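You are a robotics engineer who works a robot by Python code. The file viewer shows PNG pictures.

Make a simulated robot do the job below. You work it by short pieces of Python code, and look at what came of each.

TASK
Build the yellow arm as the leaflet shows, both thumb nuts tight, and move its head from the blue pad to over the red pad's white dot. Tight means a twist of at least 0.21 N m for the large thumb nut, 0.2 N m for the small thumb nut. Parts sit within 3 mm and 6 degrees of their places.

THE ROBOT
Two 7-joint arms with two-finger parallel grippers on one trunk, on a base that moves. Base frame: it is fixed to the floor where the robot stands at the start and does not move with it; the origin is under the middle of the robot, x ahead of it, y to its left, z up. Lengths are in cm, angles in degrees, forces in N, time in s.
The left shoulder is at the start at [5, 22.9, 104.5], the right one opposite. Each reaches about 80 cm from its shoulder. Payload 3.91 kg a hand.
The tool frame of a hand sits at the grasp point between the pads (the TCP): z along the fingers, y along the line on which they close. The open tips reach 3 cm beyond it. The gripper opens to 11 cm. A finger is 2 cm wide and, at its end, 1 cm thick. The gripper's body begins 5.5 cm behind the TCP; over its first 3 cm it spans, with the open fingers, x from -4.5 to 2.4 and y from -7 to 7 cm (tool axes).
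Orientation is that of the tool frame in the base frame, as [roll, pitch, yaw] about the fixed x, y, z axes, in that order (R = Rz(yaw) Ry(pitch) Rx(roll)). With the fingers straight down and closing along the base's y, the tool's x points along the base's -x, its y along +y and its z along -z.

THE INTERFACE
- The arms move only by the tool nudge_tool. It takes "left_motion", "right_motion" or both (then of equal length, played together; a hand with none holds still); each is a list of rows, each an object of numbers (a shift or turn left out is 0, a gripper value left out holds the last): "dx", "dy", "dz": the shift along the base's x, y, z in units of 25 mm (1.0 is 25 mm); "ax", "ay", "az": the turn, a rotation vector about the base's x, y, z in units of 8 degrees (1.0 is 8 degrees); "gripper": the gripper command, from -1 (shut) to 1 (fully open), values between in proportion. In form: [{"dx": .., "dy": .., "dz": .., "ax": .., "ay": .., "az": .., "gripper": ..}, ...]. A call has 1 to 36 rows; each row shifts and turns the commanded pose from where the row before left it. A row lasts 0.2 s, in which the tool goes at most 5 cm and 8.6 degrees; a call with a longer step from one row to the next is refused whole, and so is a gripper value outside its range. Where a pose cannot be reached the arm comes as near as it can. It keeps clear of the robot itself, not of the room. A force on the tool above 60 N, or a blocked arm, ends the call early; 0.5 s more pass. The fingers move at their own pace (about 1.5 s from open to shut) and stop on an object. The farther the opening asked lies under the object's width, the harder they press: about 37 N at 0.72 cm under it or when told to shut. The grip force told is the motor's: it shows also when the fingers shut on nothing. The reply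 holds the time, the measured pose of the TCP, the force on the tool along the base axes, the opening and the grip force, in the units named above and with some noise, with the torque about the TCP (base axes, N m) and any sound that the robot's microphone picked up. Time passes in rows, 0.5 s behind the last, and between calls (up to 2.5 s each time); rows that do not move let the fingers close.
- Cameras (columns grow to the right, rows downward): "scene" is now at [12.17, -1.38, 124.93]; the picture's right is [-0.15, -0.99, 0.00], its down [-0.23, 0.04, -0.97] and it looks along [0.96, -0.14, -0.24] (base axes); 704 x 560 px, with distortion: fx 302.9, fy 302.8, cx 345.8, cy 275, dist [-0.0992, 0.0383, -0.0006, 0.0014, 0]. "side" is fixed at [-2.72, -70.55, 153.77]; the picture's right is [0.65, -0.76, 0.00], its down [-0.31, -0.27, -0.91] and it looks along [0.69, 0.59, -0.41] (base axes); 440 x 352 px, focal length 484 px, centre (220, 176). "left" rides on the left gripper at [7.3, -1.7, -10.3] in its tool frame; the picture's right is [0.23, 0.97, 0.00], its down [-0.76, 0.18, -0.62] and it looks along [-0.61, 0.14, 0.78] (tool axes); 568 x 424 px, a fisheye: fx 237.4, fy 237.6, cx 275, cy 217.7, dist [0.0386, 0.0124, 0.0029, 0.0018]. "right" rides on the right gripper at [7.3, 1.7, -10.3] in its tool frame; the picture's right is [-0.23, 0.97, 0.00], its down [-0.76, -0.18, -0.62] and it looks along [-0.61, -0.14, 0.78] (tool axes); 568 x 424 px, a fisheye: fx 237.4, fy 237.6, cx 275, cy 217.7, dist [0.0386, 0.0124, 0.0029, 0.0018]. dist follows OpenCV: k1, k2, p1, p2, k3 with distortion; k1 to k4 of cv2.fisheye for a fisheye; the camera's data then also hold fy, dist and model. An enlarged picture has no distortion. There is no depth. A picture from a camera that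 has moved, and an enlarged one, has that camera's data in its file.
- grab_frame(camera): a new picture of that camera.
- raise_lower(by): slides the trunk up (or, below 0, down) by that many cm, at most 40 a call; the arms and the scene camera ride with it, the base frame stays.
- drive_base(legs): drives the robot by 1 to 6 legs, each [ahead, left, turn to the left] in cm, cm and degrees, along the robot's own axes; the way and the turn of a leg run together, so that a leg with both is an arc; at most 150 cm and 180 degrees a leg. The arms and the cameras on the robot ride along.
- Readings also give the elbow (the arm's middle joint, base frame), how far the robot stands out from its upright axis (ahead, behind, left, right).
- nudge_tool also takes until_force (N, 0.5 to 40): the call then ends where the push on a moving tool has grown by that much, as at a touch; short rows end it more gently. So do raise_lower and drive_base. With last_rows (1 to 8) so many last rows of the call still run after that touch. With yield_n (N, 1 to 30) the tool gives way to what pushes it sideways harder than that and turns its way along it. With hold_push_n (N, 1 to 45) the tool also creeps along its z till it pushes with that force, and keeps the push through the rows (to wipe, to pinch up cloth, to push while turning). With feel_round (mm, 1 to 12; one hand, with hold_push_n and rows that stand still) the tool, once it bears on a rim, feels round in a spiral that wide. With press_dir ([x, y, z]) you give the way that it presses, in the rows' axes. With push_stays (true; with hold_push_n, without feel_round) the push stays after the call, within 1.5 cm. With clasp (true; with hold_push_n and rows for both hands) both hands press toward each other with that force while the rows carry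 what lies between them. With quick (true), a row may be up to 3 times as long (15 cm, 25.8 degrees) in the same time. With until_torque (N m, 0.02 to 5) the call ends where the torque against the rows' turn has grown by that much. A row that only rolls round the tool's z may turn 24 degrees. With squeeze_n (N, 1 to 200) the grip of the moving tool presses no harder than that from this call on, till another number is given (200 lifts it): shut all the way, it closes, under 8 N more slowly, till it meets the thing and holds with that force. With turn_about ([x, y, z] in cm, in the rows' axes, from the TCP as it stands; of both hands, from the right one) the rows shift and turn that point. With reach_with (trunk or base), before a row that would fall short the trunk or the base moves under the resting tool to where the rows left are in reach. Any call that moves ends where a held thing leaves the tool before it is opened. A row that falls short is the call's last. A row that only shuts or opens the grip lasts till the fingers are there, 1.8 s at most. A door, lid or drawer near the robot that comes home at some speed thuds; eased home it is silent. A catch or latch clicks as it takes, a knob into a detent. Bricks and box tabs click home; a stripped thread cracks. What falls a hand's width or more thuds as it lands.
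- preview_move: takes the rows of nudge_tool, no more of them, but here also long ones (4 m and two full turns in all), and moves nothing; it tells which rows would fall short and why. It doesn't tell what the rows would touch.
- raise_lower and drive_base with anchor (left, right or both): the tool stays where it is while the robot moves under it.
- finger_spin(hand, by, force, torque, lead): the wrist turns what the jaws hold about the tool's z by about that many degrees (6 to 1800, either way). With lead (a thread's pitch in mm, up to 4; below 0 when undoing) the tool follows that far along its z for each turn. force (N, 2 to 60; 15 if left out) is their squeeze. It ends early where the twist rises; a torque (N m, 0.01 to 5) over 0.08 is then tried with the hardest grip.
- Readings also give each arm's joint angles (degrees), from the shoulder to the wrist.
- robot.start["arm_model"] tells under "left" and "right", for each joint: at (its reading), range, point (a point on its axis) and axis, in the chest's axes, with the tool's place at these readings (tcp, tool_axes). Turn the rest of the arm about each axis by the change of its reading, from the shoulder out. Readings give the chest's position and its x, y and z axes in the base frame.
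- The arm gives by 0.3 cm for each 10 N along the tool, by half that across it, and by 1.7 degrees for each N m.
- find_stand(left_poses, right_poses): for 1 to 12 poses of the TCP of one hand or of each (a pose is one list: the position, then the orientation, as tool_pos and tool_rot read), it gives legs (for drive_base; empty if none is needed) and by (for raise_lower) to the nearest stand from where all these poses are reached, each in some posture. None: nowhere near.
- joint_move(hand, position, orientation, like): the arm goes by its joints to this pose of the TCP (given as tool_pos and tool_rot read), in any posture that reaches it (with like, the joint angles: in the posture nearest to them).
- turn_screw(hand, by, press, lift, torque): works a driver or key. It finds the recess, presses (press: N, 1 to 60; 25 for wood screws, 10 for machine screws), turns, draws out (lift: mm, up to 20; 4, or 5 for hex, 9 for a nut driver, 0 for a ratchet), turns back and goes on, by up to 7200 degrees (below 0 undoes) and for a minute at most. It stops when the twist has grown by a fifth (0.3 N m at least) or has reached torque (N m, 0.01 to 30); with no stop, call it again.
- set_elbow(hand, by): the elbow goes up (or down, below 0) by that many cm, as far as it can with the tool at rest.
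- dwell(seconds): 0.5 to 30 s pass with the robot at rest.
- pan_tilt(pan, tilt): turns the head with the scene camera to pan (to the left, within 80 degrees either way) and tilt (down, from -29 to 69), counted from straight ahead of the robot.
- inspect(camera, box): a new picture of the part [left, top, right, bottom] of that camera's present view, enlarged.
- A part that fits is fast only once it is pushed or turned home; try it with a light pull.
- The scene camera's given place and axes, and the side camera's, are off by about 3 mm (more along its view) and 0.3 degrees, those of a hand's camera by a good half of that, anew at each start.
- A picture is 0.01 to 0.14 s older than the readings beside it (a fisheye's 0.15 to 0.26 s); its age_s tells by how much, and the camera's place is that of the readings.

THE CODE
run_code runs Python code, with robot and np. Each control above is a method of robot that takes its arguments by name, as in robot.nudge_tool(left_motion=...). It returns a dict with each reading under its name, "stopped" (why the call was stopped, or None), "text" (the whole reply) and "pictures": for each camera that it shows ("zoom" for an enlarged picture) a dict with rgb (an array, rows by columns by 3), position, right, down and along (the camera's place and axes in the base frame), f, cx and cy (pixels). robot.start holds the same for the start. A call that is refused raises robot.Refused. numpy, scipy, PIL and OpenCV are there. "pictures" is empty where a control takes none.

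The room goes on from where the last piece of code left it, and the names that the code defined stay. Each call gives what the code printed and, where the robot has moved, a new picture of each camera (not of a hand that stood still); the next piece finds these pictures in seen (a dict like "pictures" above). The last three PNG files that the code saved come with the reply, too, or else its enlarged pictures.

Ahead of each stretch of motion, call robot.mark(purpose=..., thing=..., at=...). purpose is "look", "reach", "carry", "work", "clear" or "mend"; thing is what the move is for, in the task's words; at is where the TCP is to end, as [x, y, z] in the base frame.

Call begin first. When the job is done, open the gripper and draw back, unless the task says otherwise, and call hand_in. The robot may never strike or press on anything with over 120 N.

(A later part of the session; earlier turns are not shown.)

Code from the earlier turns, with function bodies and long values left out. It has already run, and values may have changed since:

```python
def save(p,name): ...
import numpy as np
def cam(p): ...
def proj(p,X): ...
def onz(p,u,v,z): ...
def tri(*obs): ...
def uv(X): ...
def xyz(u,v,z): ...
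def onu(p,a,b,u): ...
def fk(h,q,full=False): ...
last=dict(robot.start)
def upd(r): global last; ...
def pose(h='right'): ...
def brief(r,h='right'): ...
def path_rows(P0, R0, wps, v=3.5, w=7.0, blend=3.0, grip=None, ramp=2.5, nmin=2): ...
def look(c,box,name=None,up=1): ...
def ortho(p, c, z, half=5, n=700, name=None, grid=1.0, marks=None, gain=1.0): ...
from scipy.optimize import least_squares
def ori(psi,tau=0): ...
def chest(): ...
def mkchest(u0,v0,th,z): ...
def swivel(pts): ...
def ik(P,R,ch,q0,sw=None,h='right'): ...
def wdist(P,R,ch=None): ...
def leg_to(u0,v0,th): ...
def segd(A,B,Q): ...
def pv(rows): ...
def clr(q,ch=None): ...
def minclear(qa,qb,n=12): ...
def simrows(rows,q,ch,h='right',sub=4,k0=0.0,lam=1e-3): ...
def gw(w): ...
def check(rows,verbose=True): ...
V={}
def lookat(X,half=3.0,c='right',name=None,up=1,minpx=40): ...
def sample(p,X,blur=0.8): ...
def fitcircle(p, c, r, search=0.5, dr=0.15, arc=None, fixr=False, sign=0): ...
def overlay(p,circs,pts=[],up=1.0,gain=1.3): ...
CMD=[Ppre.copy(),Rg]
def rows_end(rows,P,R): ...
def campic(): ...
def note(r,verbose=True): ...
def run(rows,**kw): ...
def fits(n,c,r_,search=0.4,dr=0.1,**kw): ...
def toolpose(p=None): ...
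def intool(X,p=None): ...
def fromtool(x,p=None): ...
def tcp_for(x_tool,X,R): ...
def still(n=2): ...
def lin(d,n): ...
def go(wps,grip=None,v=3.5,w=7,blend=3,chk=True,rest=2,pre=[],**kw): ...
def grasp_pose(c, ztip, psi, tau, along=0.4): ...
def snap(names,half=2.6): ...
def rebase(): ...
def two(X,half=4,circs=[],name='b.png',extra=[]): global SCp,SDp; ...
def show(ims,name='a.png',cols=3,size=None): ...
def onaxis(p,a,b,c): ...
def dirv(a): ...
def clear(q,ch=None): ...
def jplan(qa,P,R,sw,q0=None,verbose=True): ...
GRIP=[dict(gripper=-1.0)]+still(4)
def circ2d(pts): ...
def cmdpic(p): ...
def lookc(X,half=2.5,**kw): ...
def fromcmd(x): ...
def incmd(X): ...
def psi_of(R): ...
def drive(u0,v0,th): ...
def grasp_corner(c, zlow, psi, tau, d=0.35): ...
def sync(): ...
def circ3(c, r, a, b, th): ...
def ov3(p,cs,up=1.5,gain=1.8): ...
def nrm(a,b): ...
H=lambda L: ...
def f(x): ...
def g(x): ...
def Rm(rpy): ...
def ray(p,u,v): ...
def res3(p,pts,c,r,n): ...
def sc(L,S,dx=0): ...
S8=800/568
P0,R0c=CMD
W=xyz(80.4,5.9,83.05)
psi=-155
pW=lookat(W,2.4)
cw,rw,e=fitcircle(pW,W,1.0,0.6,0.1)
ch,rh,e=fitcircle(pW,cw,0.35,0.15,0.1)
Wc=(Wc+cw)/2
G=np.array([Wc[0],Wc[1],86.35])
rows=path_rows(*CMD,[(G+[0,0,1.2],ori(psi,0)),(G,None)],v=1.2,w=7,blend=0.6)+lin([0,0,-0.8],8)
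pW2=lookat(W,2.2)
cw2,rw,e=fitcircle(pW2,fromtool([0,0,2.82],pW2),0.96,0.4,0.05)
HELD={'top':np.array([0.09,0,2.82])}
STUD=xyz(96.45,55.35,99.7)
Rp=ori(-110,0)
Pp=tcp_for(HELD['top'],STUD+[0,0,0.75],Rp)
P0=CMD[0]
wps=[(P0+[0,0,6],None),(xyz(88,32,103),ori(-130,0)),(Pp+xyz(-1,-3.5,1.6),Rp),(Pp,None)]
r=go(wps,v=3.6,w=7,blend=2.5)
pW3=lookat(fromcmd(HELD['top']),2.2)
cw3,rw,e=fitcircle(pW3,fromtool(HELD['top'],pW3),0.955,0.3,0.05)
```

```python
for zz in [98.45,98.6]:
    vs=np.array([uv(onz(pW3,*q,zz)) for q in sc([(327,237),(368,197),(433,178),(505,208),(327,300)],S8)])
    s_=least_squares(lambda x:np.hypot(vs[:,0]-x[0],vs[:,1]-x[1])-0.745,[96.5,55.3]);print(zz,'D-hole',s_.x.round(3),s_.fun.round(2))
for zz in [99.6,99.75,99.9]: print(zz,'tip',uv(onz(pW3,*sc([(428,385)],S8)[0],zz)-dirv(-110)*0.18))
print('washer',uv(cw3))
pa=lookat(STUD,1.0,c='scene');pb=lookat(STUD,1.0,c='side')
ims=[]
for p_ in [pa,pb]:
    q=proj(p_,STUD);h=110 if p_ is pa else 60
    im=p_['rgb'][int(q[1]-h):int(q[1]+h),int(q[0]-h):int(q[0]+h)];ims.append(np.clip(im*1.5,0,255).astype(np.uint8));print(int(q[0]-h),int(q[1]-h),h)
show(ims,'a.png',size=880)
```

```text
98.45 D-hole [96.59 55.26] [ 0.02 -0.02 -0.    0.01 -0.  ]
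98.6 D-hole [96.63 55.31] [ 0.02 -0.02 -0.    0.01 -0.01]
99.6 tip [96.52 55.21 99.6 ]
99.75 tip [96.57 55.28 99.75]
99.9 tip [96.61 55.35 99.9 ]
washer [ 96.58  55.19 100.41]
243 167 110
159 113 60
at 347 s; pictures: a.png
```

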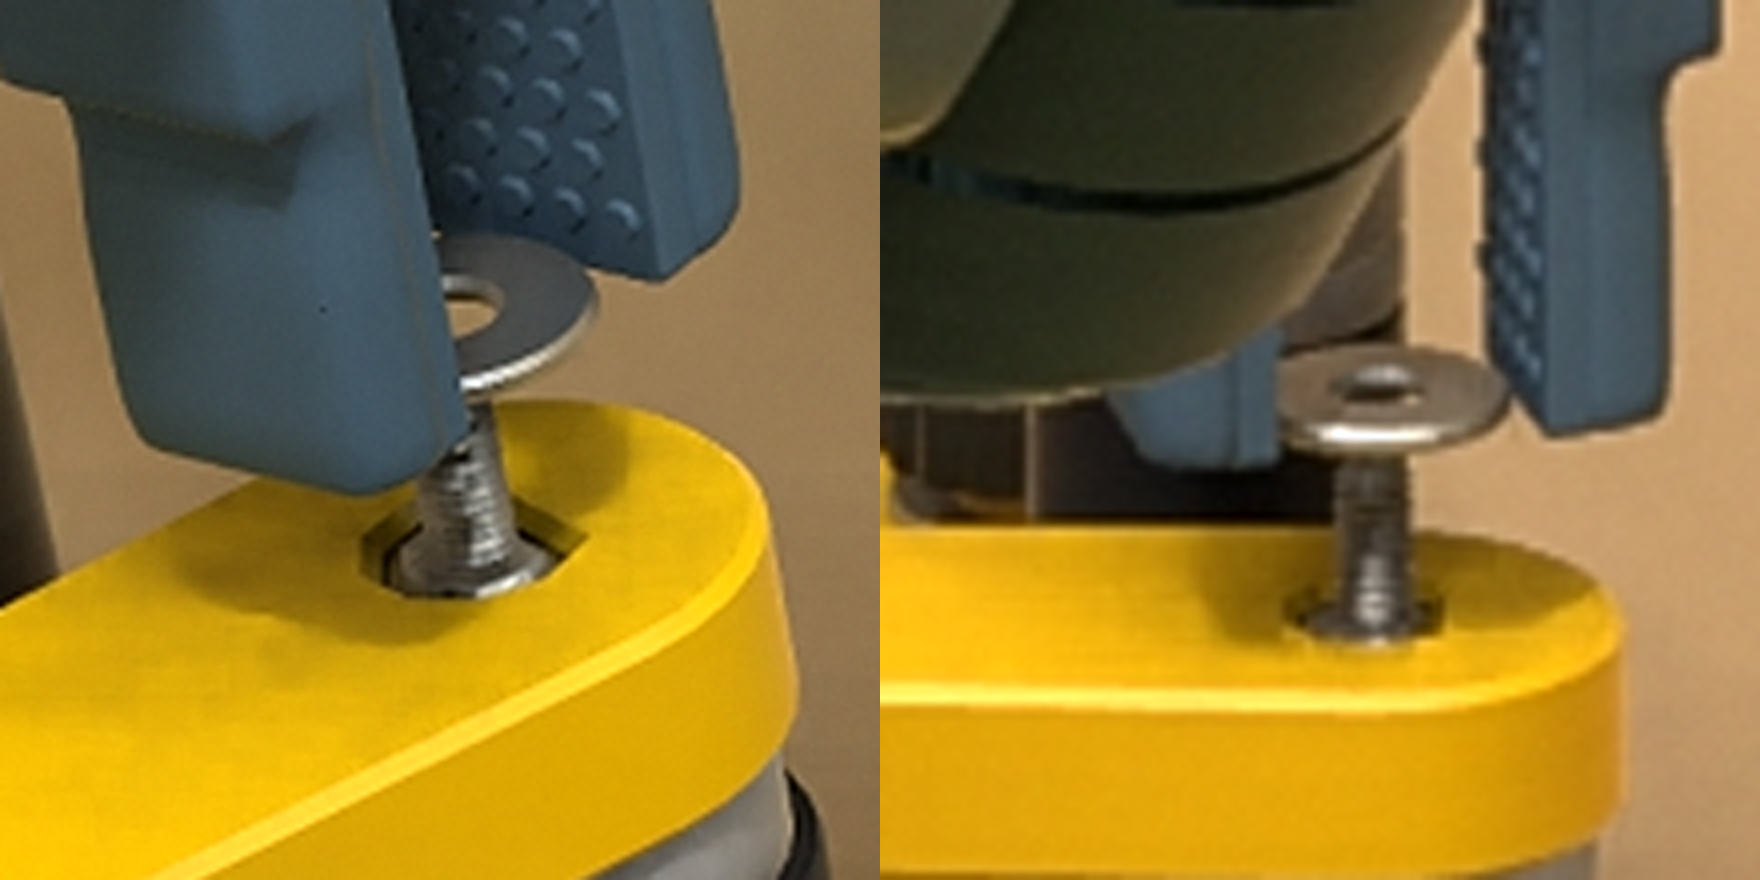

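```python
rows=lin(xyz(0,0.04,-0.3),1)+lin([0,0,-1.8],12)
r=run(rows,until_force=2.5)
two(STUD+[0,0,-0.5],3,extra=[overlay(lookat(STUD+[0,0,-1.0],2.2),[])])
```

```text
t 349.8 uv [ 96.39  55.29 101.69] meas-cmd [-0.03 -0.02  0.52] rot err [-0.06  0.13 -0.  ] cam-cmd(tool) [  7.18   1.77 -10.68] F [ 0.05 -0.19  1.3 ] M [-0.   -0.03  0.01] w 1.9 gf 12.5
   q [69.5, 56.6, -47.0, 48.1, -115.7, 101.0, -15.2] elbow [ 77.6   32.03 116.28] chest z 120.89 stopped: stopped in row 13 (right hand): the force on the tool changed by as much as was asked; the commanded pose now lies on the row's line, as far along as the tool got
   >> stopped in row 13 (right hand): the force on the tool changed by as much as was asked; the commanded pose now lies on the row's line, as far along as the tool got
scaled 0.7711038961038961
at 350 s; pictures: scene, right, side, b.png
```

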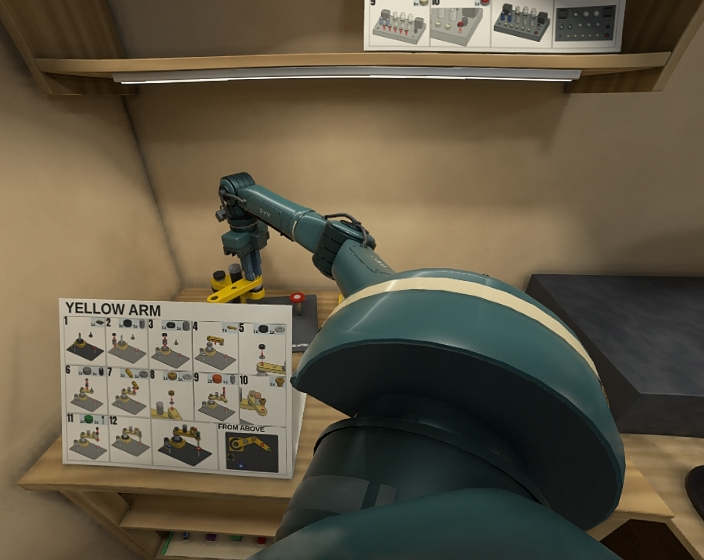

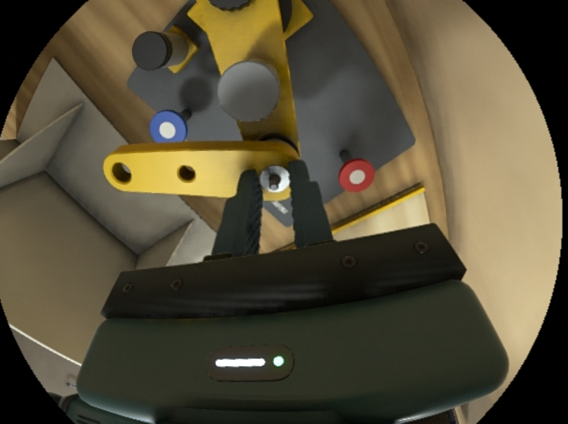

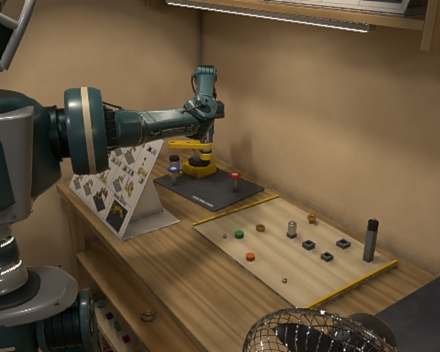

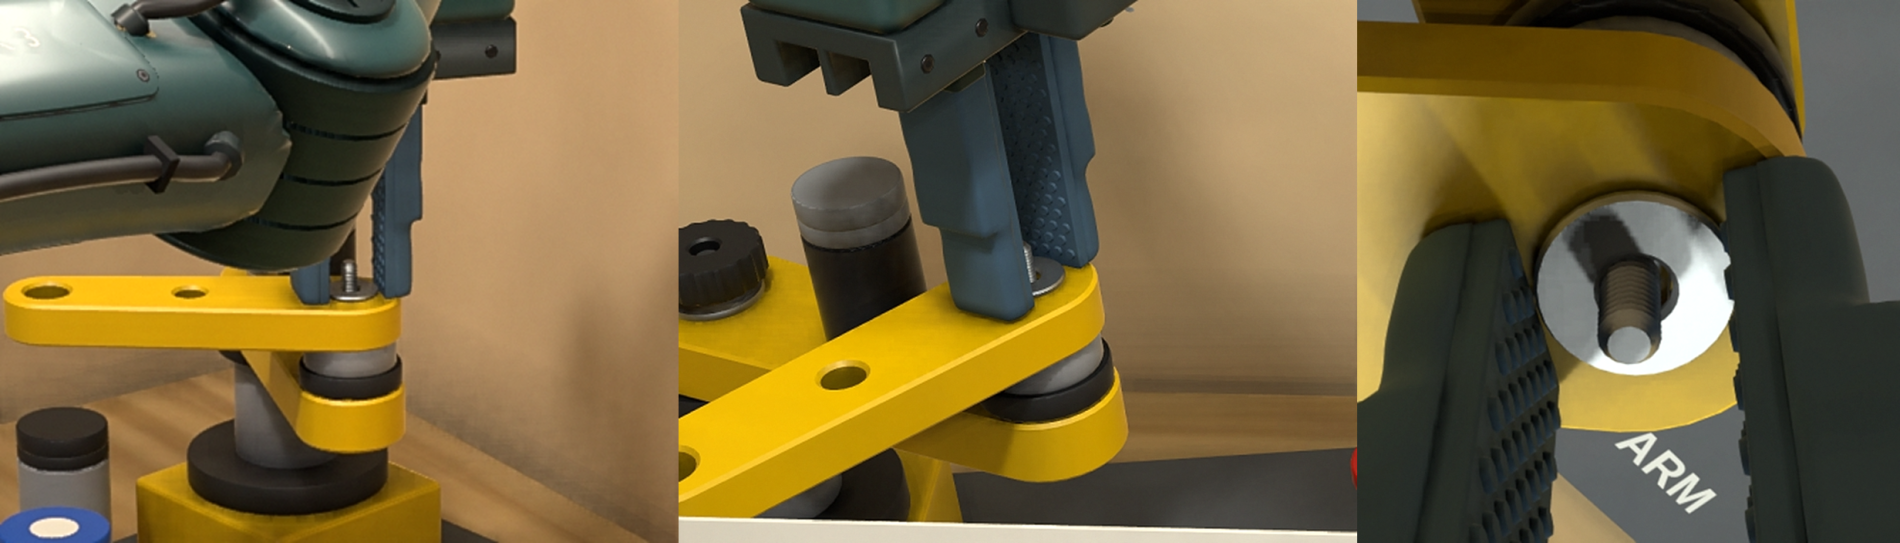

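```python
pSt3=lookat(STUD+[0,0,-0.5],1.2,minpx=18)
ims=fits('nutS',xyz(92.35,21.45,84.3),0.43,search=0.5,dr=0.05)
show(ims+[overlay(pSt3,[],gain=1.8)],'a.png')
```

```text
nutS [92.3  21.51 84.3 ] 0.414 0.002
  nutS [92.23 21.55 84.3 ] 0.412 0.002
  tri [92.31 21.58 84.39] [0.04, 0.04]
at 350 s; pictures: a.png
```

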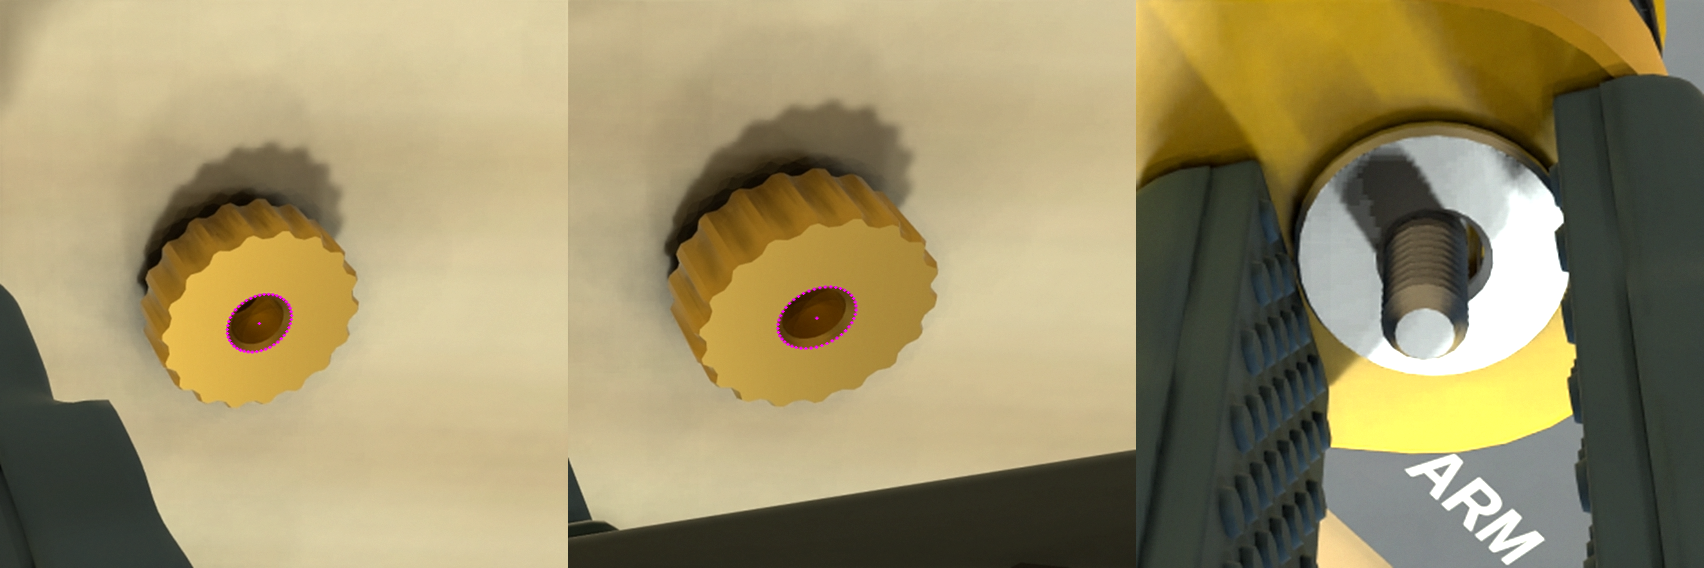

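```python
sync();P0,R0c=CMD
robot.mark(purpose='clear',thing='small washer',at=list(P0+[0,0,3.5]))
r=run([dict(gripper=gw(3.8))],squeeze_n=200)
N=xyz(92.3,21.55,84.37);psi=-45
robot.mark(purpose='reach',thing='small thumb nut',at=list(N+[0,0,2.3]))
wps=[(P0+[0,0,3.6],None),(xyz(94.5,42,104),ori(-85,0)),(N+xyz(0,2,11),ori(psi,0)),(N+[0,0,5.4],None)]
r=go(wps,v=3.6,w=7.5,blend=2.5);sync()
pN=lookat(N,2.4);V['nutS'].append(pN)
ims=fits('nutS',N,0.415,search=0.4,dr=0.03)
cn,rn,e=fitcircle(pN,N,0.415,0.4,0.03);print(uv(cn),intool(cn,pN))
V['motorS'].append(lookat(xyz(97.3,14.2,87.0),3.0));V['bush']=[lookat(xyz(107.3,16.3,84.5),2.6)]
show([ims[-1],V['motorS'][-1]['rgb'],V['bush'][-1]['rgb']],'a.png')
two(STUD+[0,0,-0.5],3)
```

```text
t 350.6 uv [ 96.37  55.29 101.68] meas-cmd [-0.05  0.07  0.05] rot err [-0.02  0.01 -0.02] cam-cmd(tool) [  7.24   1.73 -10.22] F [0.07 0.12 0.4 ] M [ 0.03 -0.   -0.01] w 3.8 gf 0.0
   q [69.5, 56.6, -47.0, 48.1, -115.7, 101.0, -15.2] elbow [ 77.6   32.03 116.28] chest z 120.9 stopped: None
rows 17 clear {'leaf': 5.0, 'wall': 10.7, 'left': 21.1, 'shelf': 10.6} maxerr 0.0 q end [ 45. 112. -89.  91. -70.  49. -93.]
preview: every row is in reach
t 354.0 uv [92.28 21.64 89.72] meas-cmd [-0.02  0.09 -0.05] rot err [ 0.35 -0.07 -0.1 ] cam-cmd(tool) [  7.23   1.83 -10.25] F [ 0.39 -0.31 -0.6 ] M [-0.01 -0.    0.01] w 3.8 gf 0.1
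   q [44.5, 112.1, -89.2, 90.8, -69.6, 48.9, -93.8] elbow [ 73.61   7.89 127.84] chest z 120.82 stopped: None
  nutS [92.33 21.54 84.37] 0.412 0.002
  nutS [92.28 21.6  84.37] 0.409 0.002
  nutS [92.3  21.71 84.37] 0.411 0.002
  tri [92.32 21.64 84.4 ] [0.08, 0.02, 0.09]
[92.3  21.71 84.37] [ 0.08 -0.08  5.32]
at 354 s; pictures: scene, right, side, a.png, b.png
```

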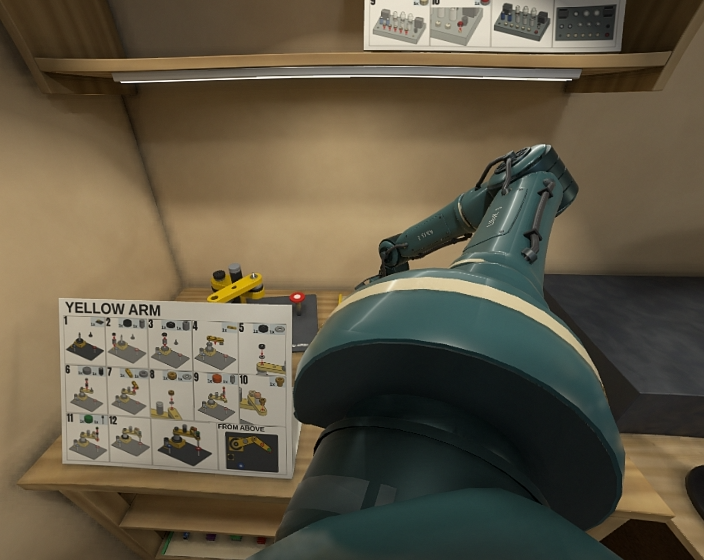

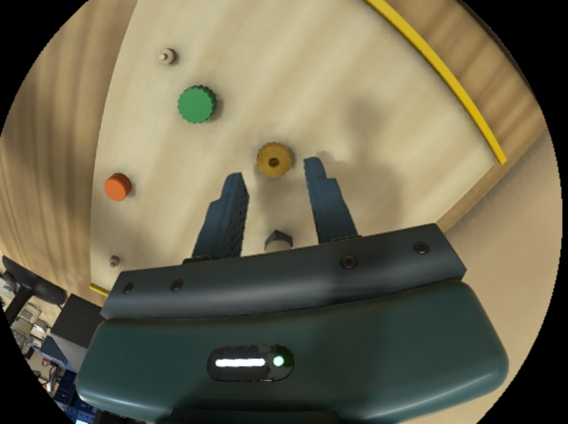

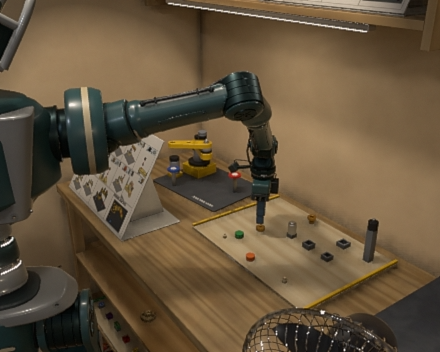

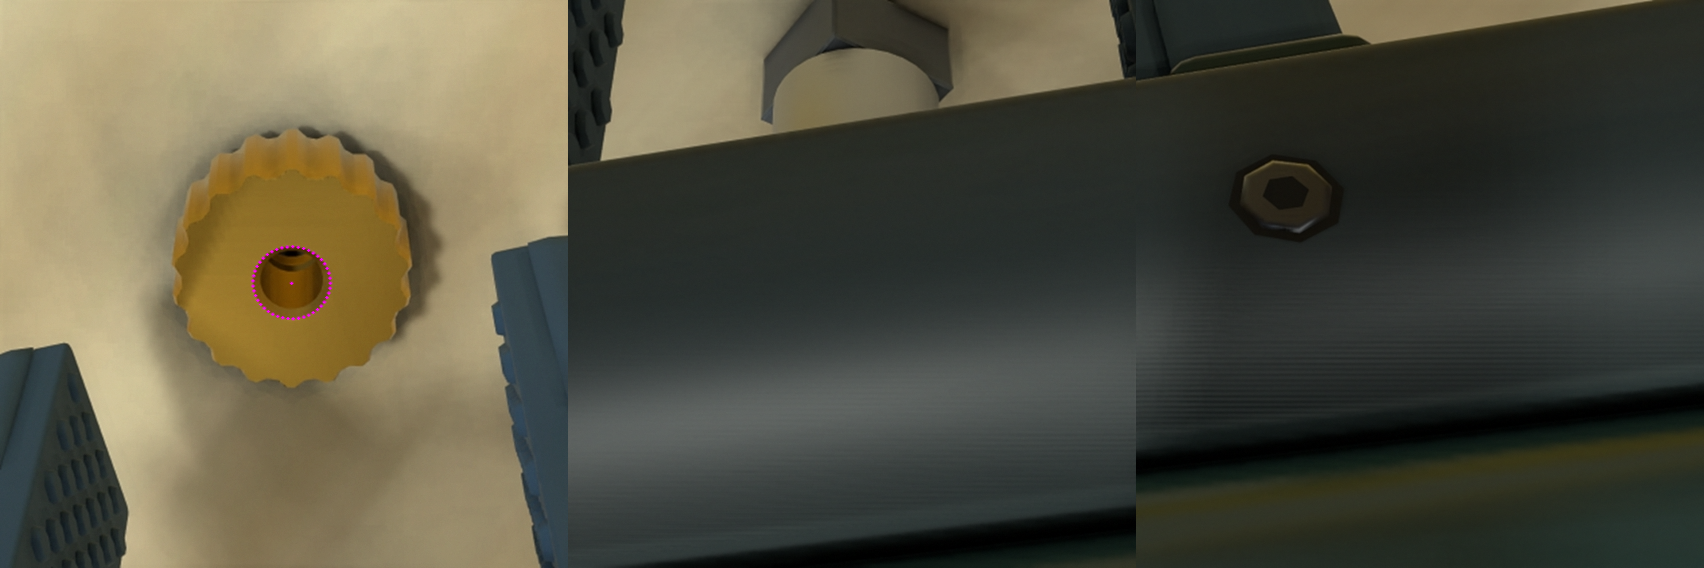

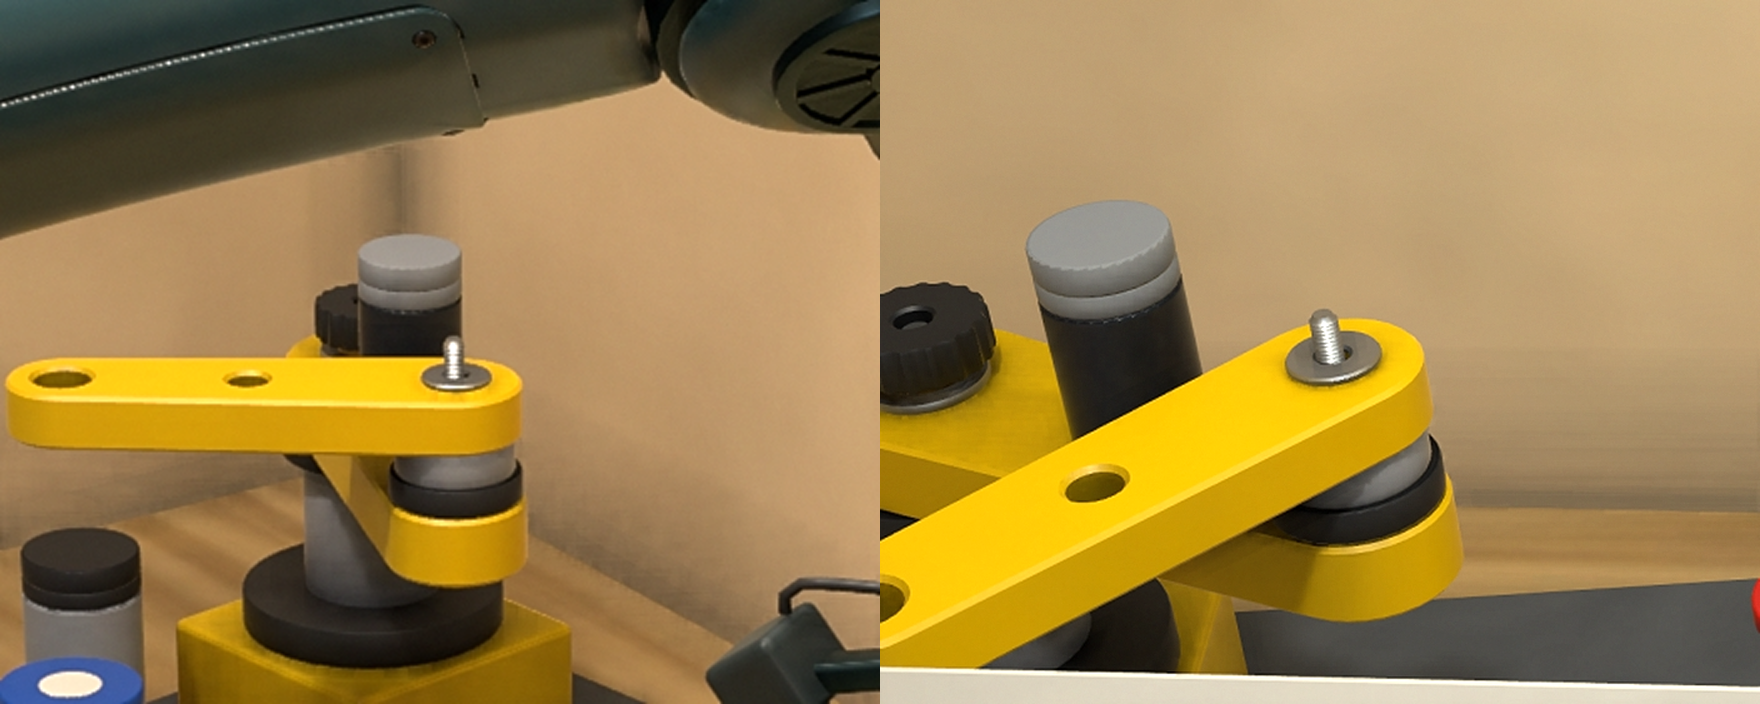

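```python
Nc=fromcmd(intool(cn,pN));print(uv(Nc))
G=np.array([Nc[0],Nc[1],86.55])
r=go([(G+[0,0,1.5],ori(psi,0)),(G,None)],v=1.2,blend=0.8,rest=1)
r=run(GRIP)
pN2=lookat(N,2.2)
cn2,rn,e=fitcircle(pN2,N,0.412,0.4,0.03);print(uv(cn2),rn,intool(cn2,pN2))
show([overlay(pN2,[(cn2,rn),(cn2,1.27),(cn2-[0,0,1.15],1.27)])],'a.png',size=800)
```

```text
[92.24 21.7  84.38]
rows 7 clear {'leaf': 17.3, 'wall': 15.8, 'left': 54.7, 'shelf': 13.7} maxerr 0.0 q end [ 44. 108. -93.  88. -70.  45. -94.]
preview: every row is in reach
t 355.5 uv [92.28 21.81 86.55] meas-cmd [0.04 0.11 0.  ] rot err [-0.14 -0.    0.4 ] cam-cmd(tool) [  7.25   1.64 -10.24] F [ 0.19  0.05 -0.5 ] M [0.01 0.   0.03] w 3.8 gf 0.1
   q [43.3, 108.0, -92.2, 88.5, -69.8, 44.7, -93.7] elbow [ 75.07   9.   126.5 ] chest z 120.82 stopped: None
t 357.1 uv [92.27 21.8  86.55] meas-cmd [0.03 0.11 0.  ] rot err [-0.14 -0.    0.4 ] cam-cmd(tool) [  7.25   1.63 -10.23] F [ 0.19 -0.36  0.2 ] M [0.03 0.03 0.02] w 2.49 gf 36.8
   q [43.3, 108.0, -92.2, 88.5, -69.8, 44.7, -93.7] elbow [ 75.07   9.   126.5 ] chest z 120.82 stopped: None
[92.3  21.59 84.37] 0.41215365245858543 [-0.05  0.01  2.15]
at 357 s; pictures: scene, right, side, a.png
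```

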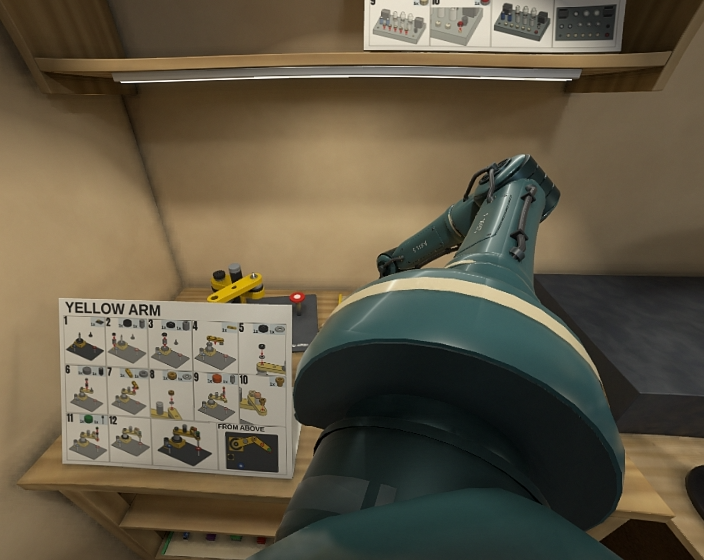

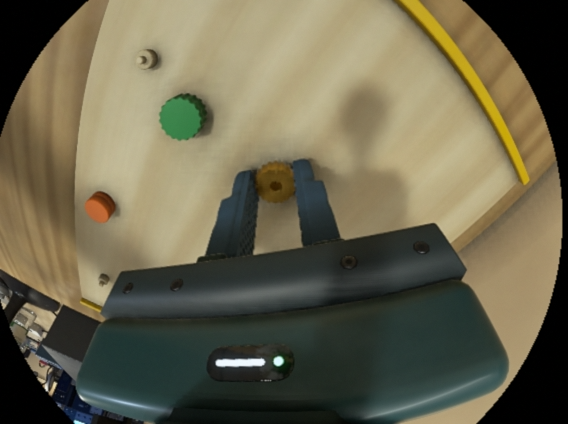

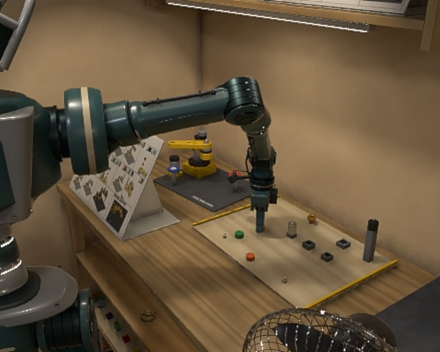

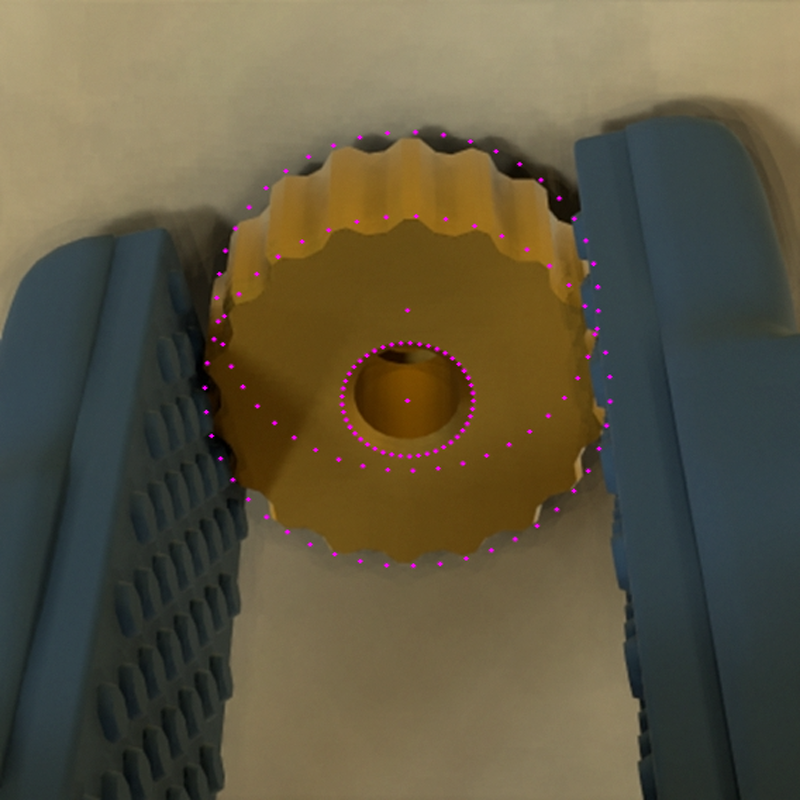

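```python
HELD={'top':np.array([-0.05,0.0,2.15])}
STUD=xyz(96.42,55.36,99.85)
Rp=ori(-10,0);Pp=tcp_for(HELD['top'],STUD+[0,0,0.6+1.1],Rp)
robot.mark(purpose='carry',thing='small thumb nut',at=list(Pp+[0,0,-0.7]))
P0=CMD[0]
wps=[(P0+[0,0,6],None),(xyz(93.5,36,103),ori(-28,0)),(Pp+xyz(-0.5,-3.5,1.6),Rp),(Pp,None)]
r=go(wps,v=3.5,w=7,blend=2.5)
pN3=lookat(fromcmd(HELD['top'])-[0,0,1.2],2.6)
cn3,rn,e=fitcircle(pN3,fromtool(HELD['top'],pN3),0.412,0.3,0.03);print(uv(cn3),rn,e,intool(cn3,pN3))
cw4,rw,e=fitcircle(pN3,STUD-[0,0,1.05],0.955,0.4,0.02,arc=[(95,250)]);print('washer',uv(cw4),rw,e)
show([overlay(pN3,[(cn3,rn),(cw4,rw)],[STUD])],'a.png',size=800)
two(STUD,3)
```

```text
rows 18 clear {'leaf': 5.1, 'wall': 13.6, 'left': 22.4, 'shelf': 10.5} maxerr 0.0 q end [  72.   56.  -45.   48. -118.  104. -116.]
preview: every row is in reach
t 360.8 uv [ 96.32  55.41 103.75] meas-cmd [-0.05  0.04  0.05] rot err [-0.46 -0.32 -0.  ] cam-cmd(tool) [  7.38   1.65 -10.28] F [ 0.05 -0.61  0.6 ] M [-0.03 -0.02  0.01] w 2.49 gf 36.8
   q [71.3, 56.3, -46.0, 48.9, -117.5, 103.7, -114.8] elbow [ 77.65  32.22 116.59] chest z 121.14 stopped: None
[ 96.41  55.27 101.6 ] 0.3991284074729111 0.00796445166096674 [-0.07  0.01  2.15]
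washer [96.47 55.25 98.8 ] 0.9898188956958573 0.0012370829272919665
at 361 s; pictures: scene, right, side, a.png, b.png
```

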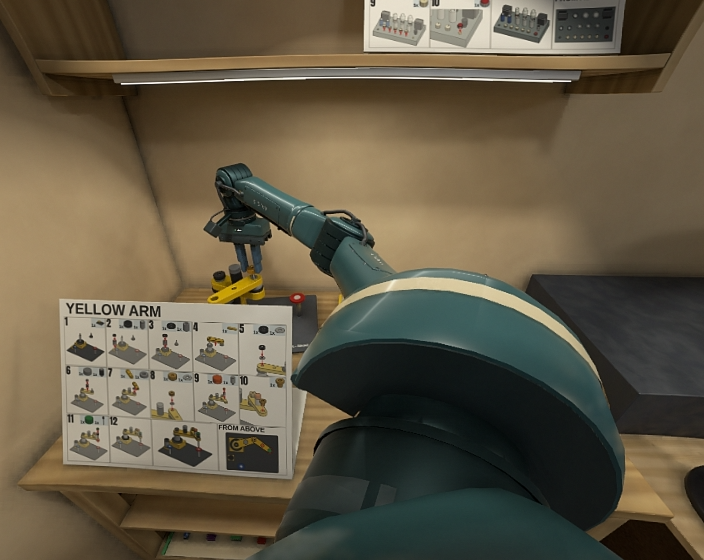

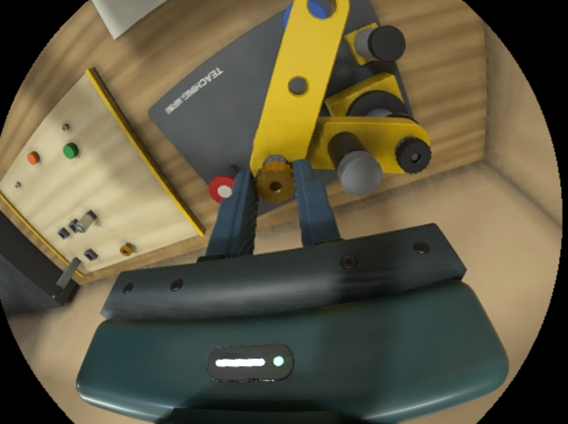

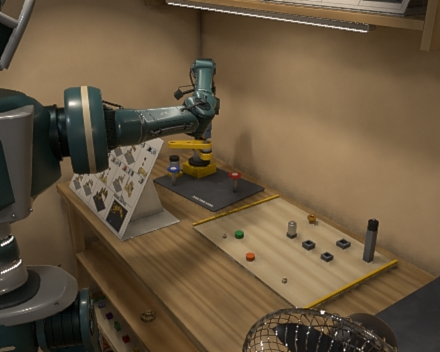

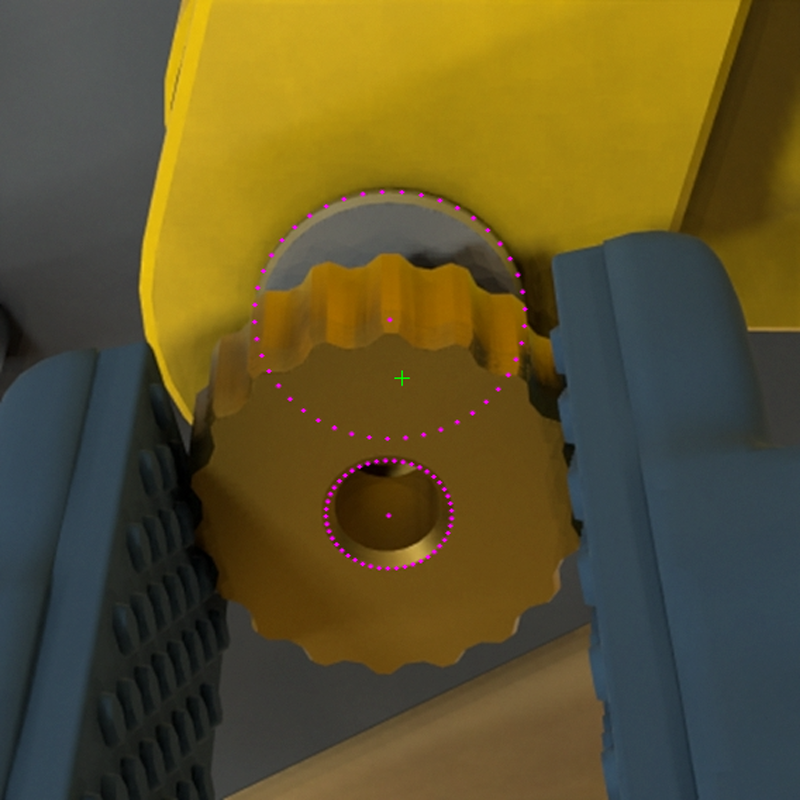

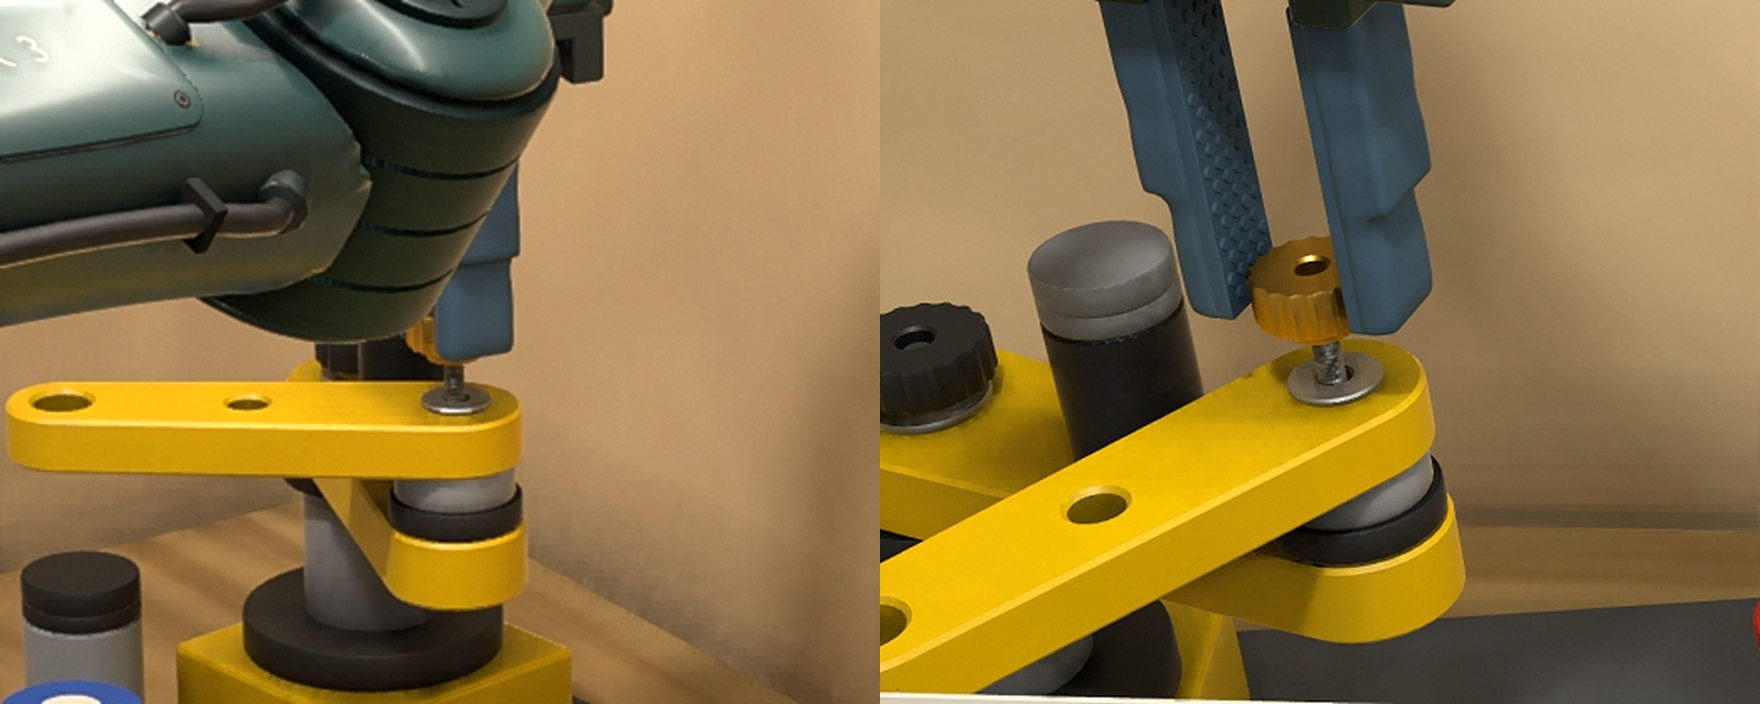

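```python
z0=CMD[0][2]
r=run(lin([0,0,-0.3],1)+lin([0,0,-1.0],8),until_force=3)
print('went',z0-pose()[0][2])
two(STUD,3,extra=[overlay(lookat(STUD,2.4),[])])
```

```text
t 363.2 uv [ 96.21  55.34 102.85] meas-cmd [-0.17 -0.02  0.45] rot err [-0.27 -0.36 -0.  ] cam-cmd(tool) [  7.33   1.61 -10.62] F [-0.1  -0.44  1.2 ] M [ 0.03  0.04 -0.01] w 2.49 gf 37.0
   q [70.2, 56.4, -46.0, 49.0, -117.1, 102.6, -114.7] elbow [ 77.95  32.31 116.21] chest z 121.13 stopped: stopped in row 9 (right hand): the force on the tool changed by as much as was asked; the commanded pose now lies on the row's line, as far along as the tool got
   >> stopped in row 9 (right hand): the force on the tool changed by as much as was asked; the commanded pose now lies on the row's line, as far along as the tool got
went 0.8500000000000085
scaled 0.7711038961038961
at 363 s; pictures: scene, right, side, b.png
```

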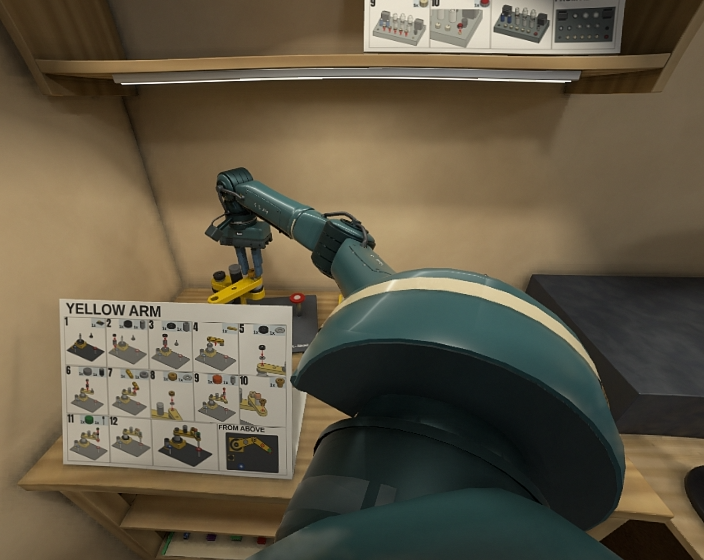

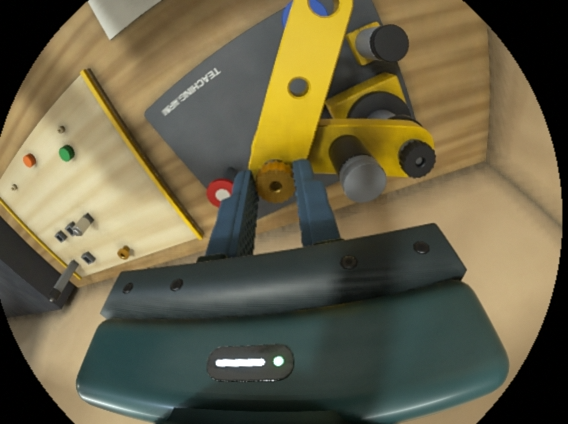

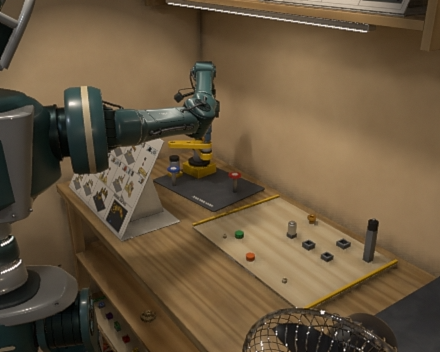

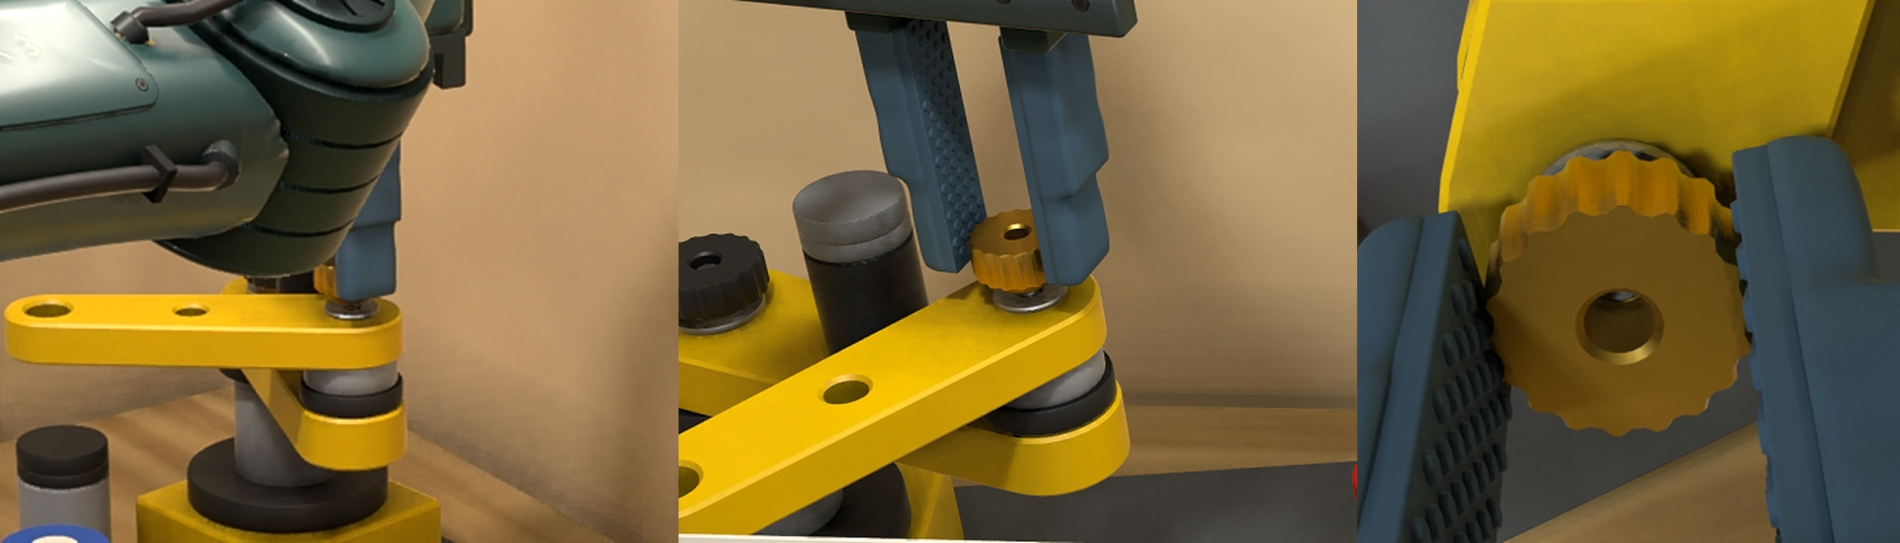

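```python
sync()
robot.mark(purpose='work',thing='small thumb nut',at=list(CMD[0]+[0,0,-0.8]))
ab=CMD[1].apply([-0.05,0,0])
rows=[dict(az=-1.0)]+[dict(az=-2.0) for _ in range(11)]+[dict(az=-1.0)]
check(rows);pv(rows)
r=run(rows,hold_push_n=4,turn_about=list(ab));sync()
print(psi_of(CMD[1]))
two(STUD,3,extra=[overlay(lookat(STUD,2.4),[])])
```

```text
rows 13 clear {'leaf': 2.5, 'wall': 7.8, 'left': 19.6, 'shelf': 12.6} maxerr 0.0 q end [  64.   51.  -26.   49. -131.  108.   73.]
preview: every row is in reach
t 366.2 uv [ 96.53  55.24 102.67] meas-cmd [ 0.25 -0.07 -0.14] rot err [-0.22 -0.34  0.38] cam-cmd(tool) [  7.4    1.57 -10.33] F [ 5.19 -0.55  3.7 ] M [-0.11 -0.18  0.01] w 2.49 gf 37.2
   q [65.6, 53.1, -32.4, 48.2, -127.1, 105.9, 73.9] elbow [ 77.39  33.4  114.6 ] chest z 121.14 stopped: None
158.39881489005975
scaled 0.7711038961038961
at 366 s; pictures: scene, right, side, b.png
```

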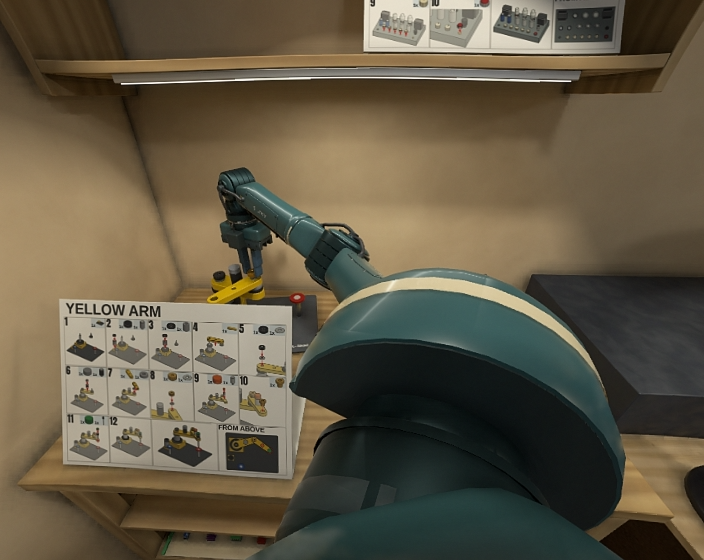

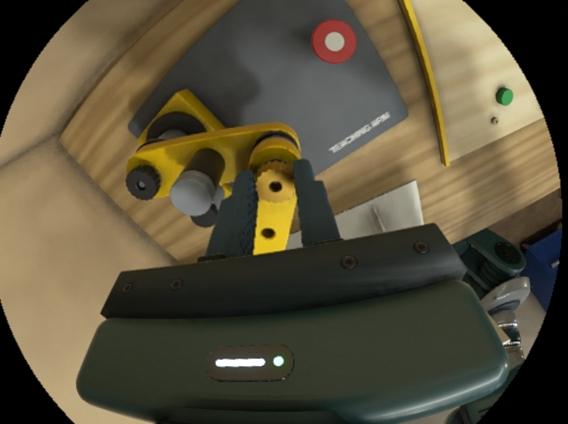

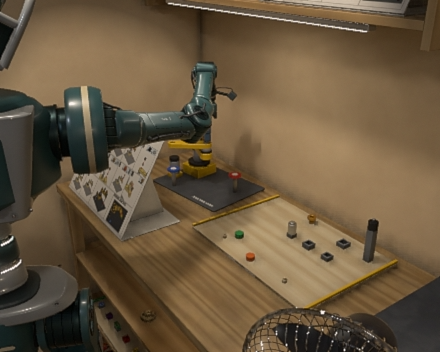

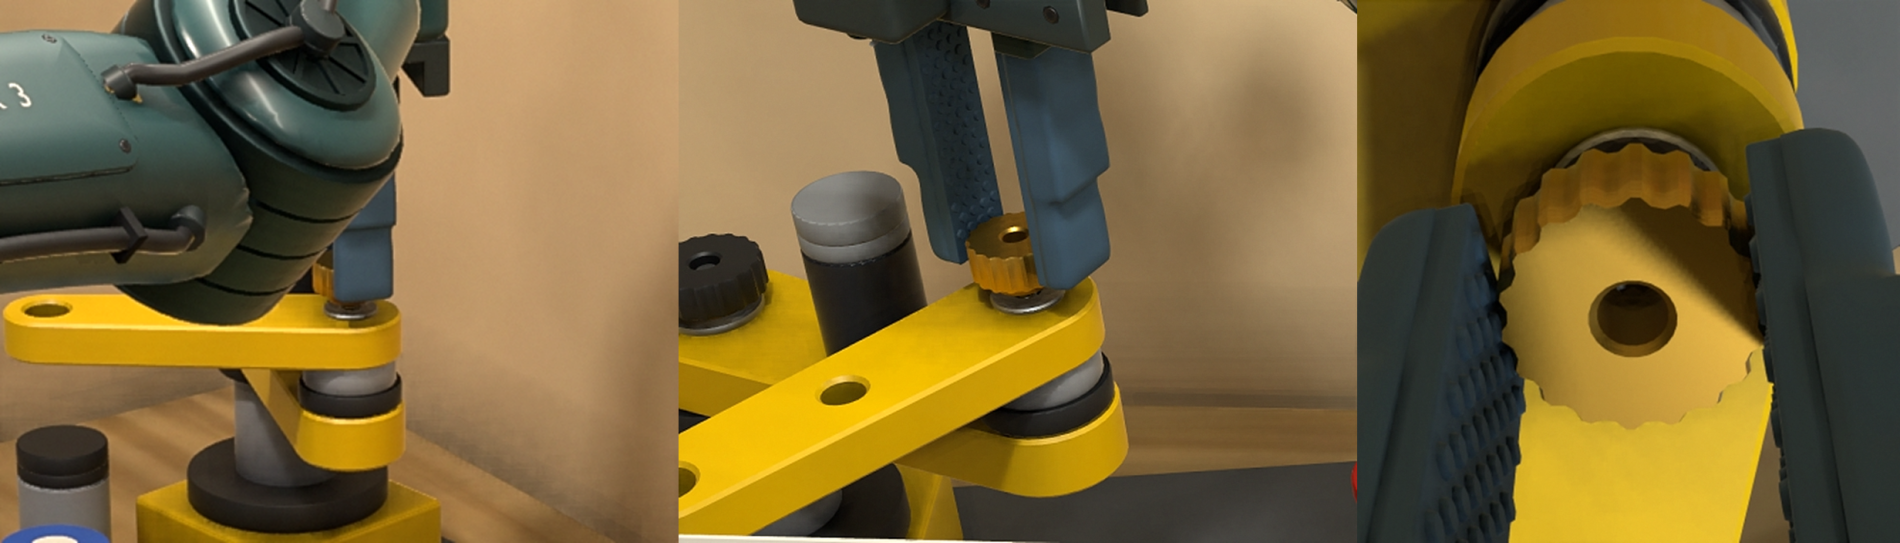

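```python
print(clear(np.array(last['right_joint angles'])))
```

```text
{'leaf': np.float64(3.4), 'wall': np.float64(9.1), 'left': np.float64(22.9), 'shelf': np.float64(12.7), 'tcp': array([ 96.,  55., 103.])}
at 366 s; pictures: none, as the robot has not moved
```

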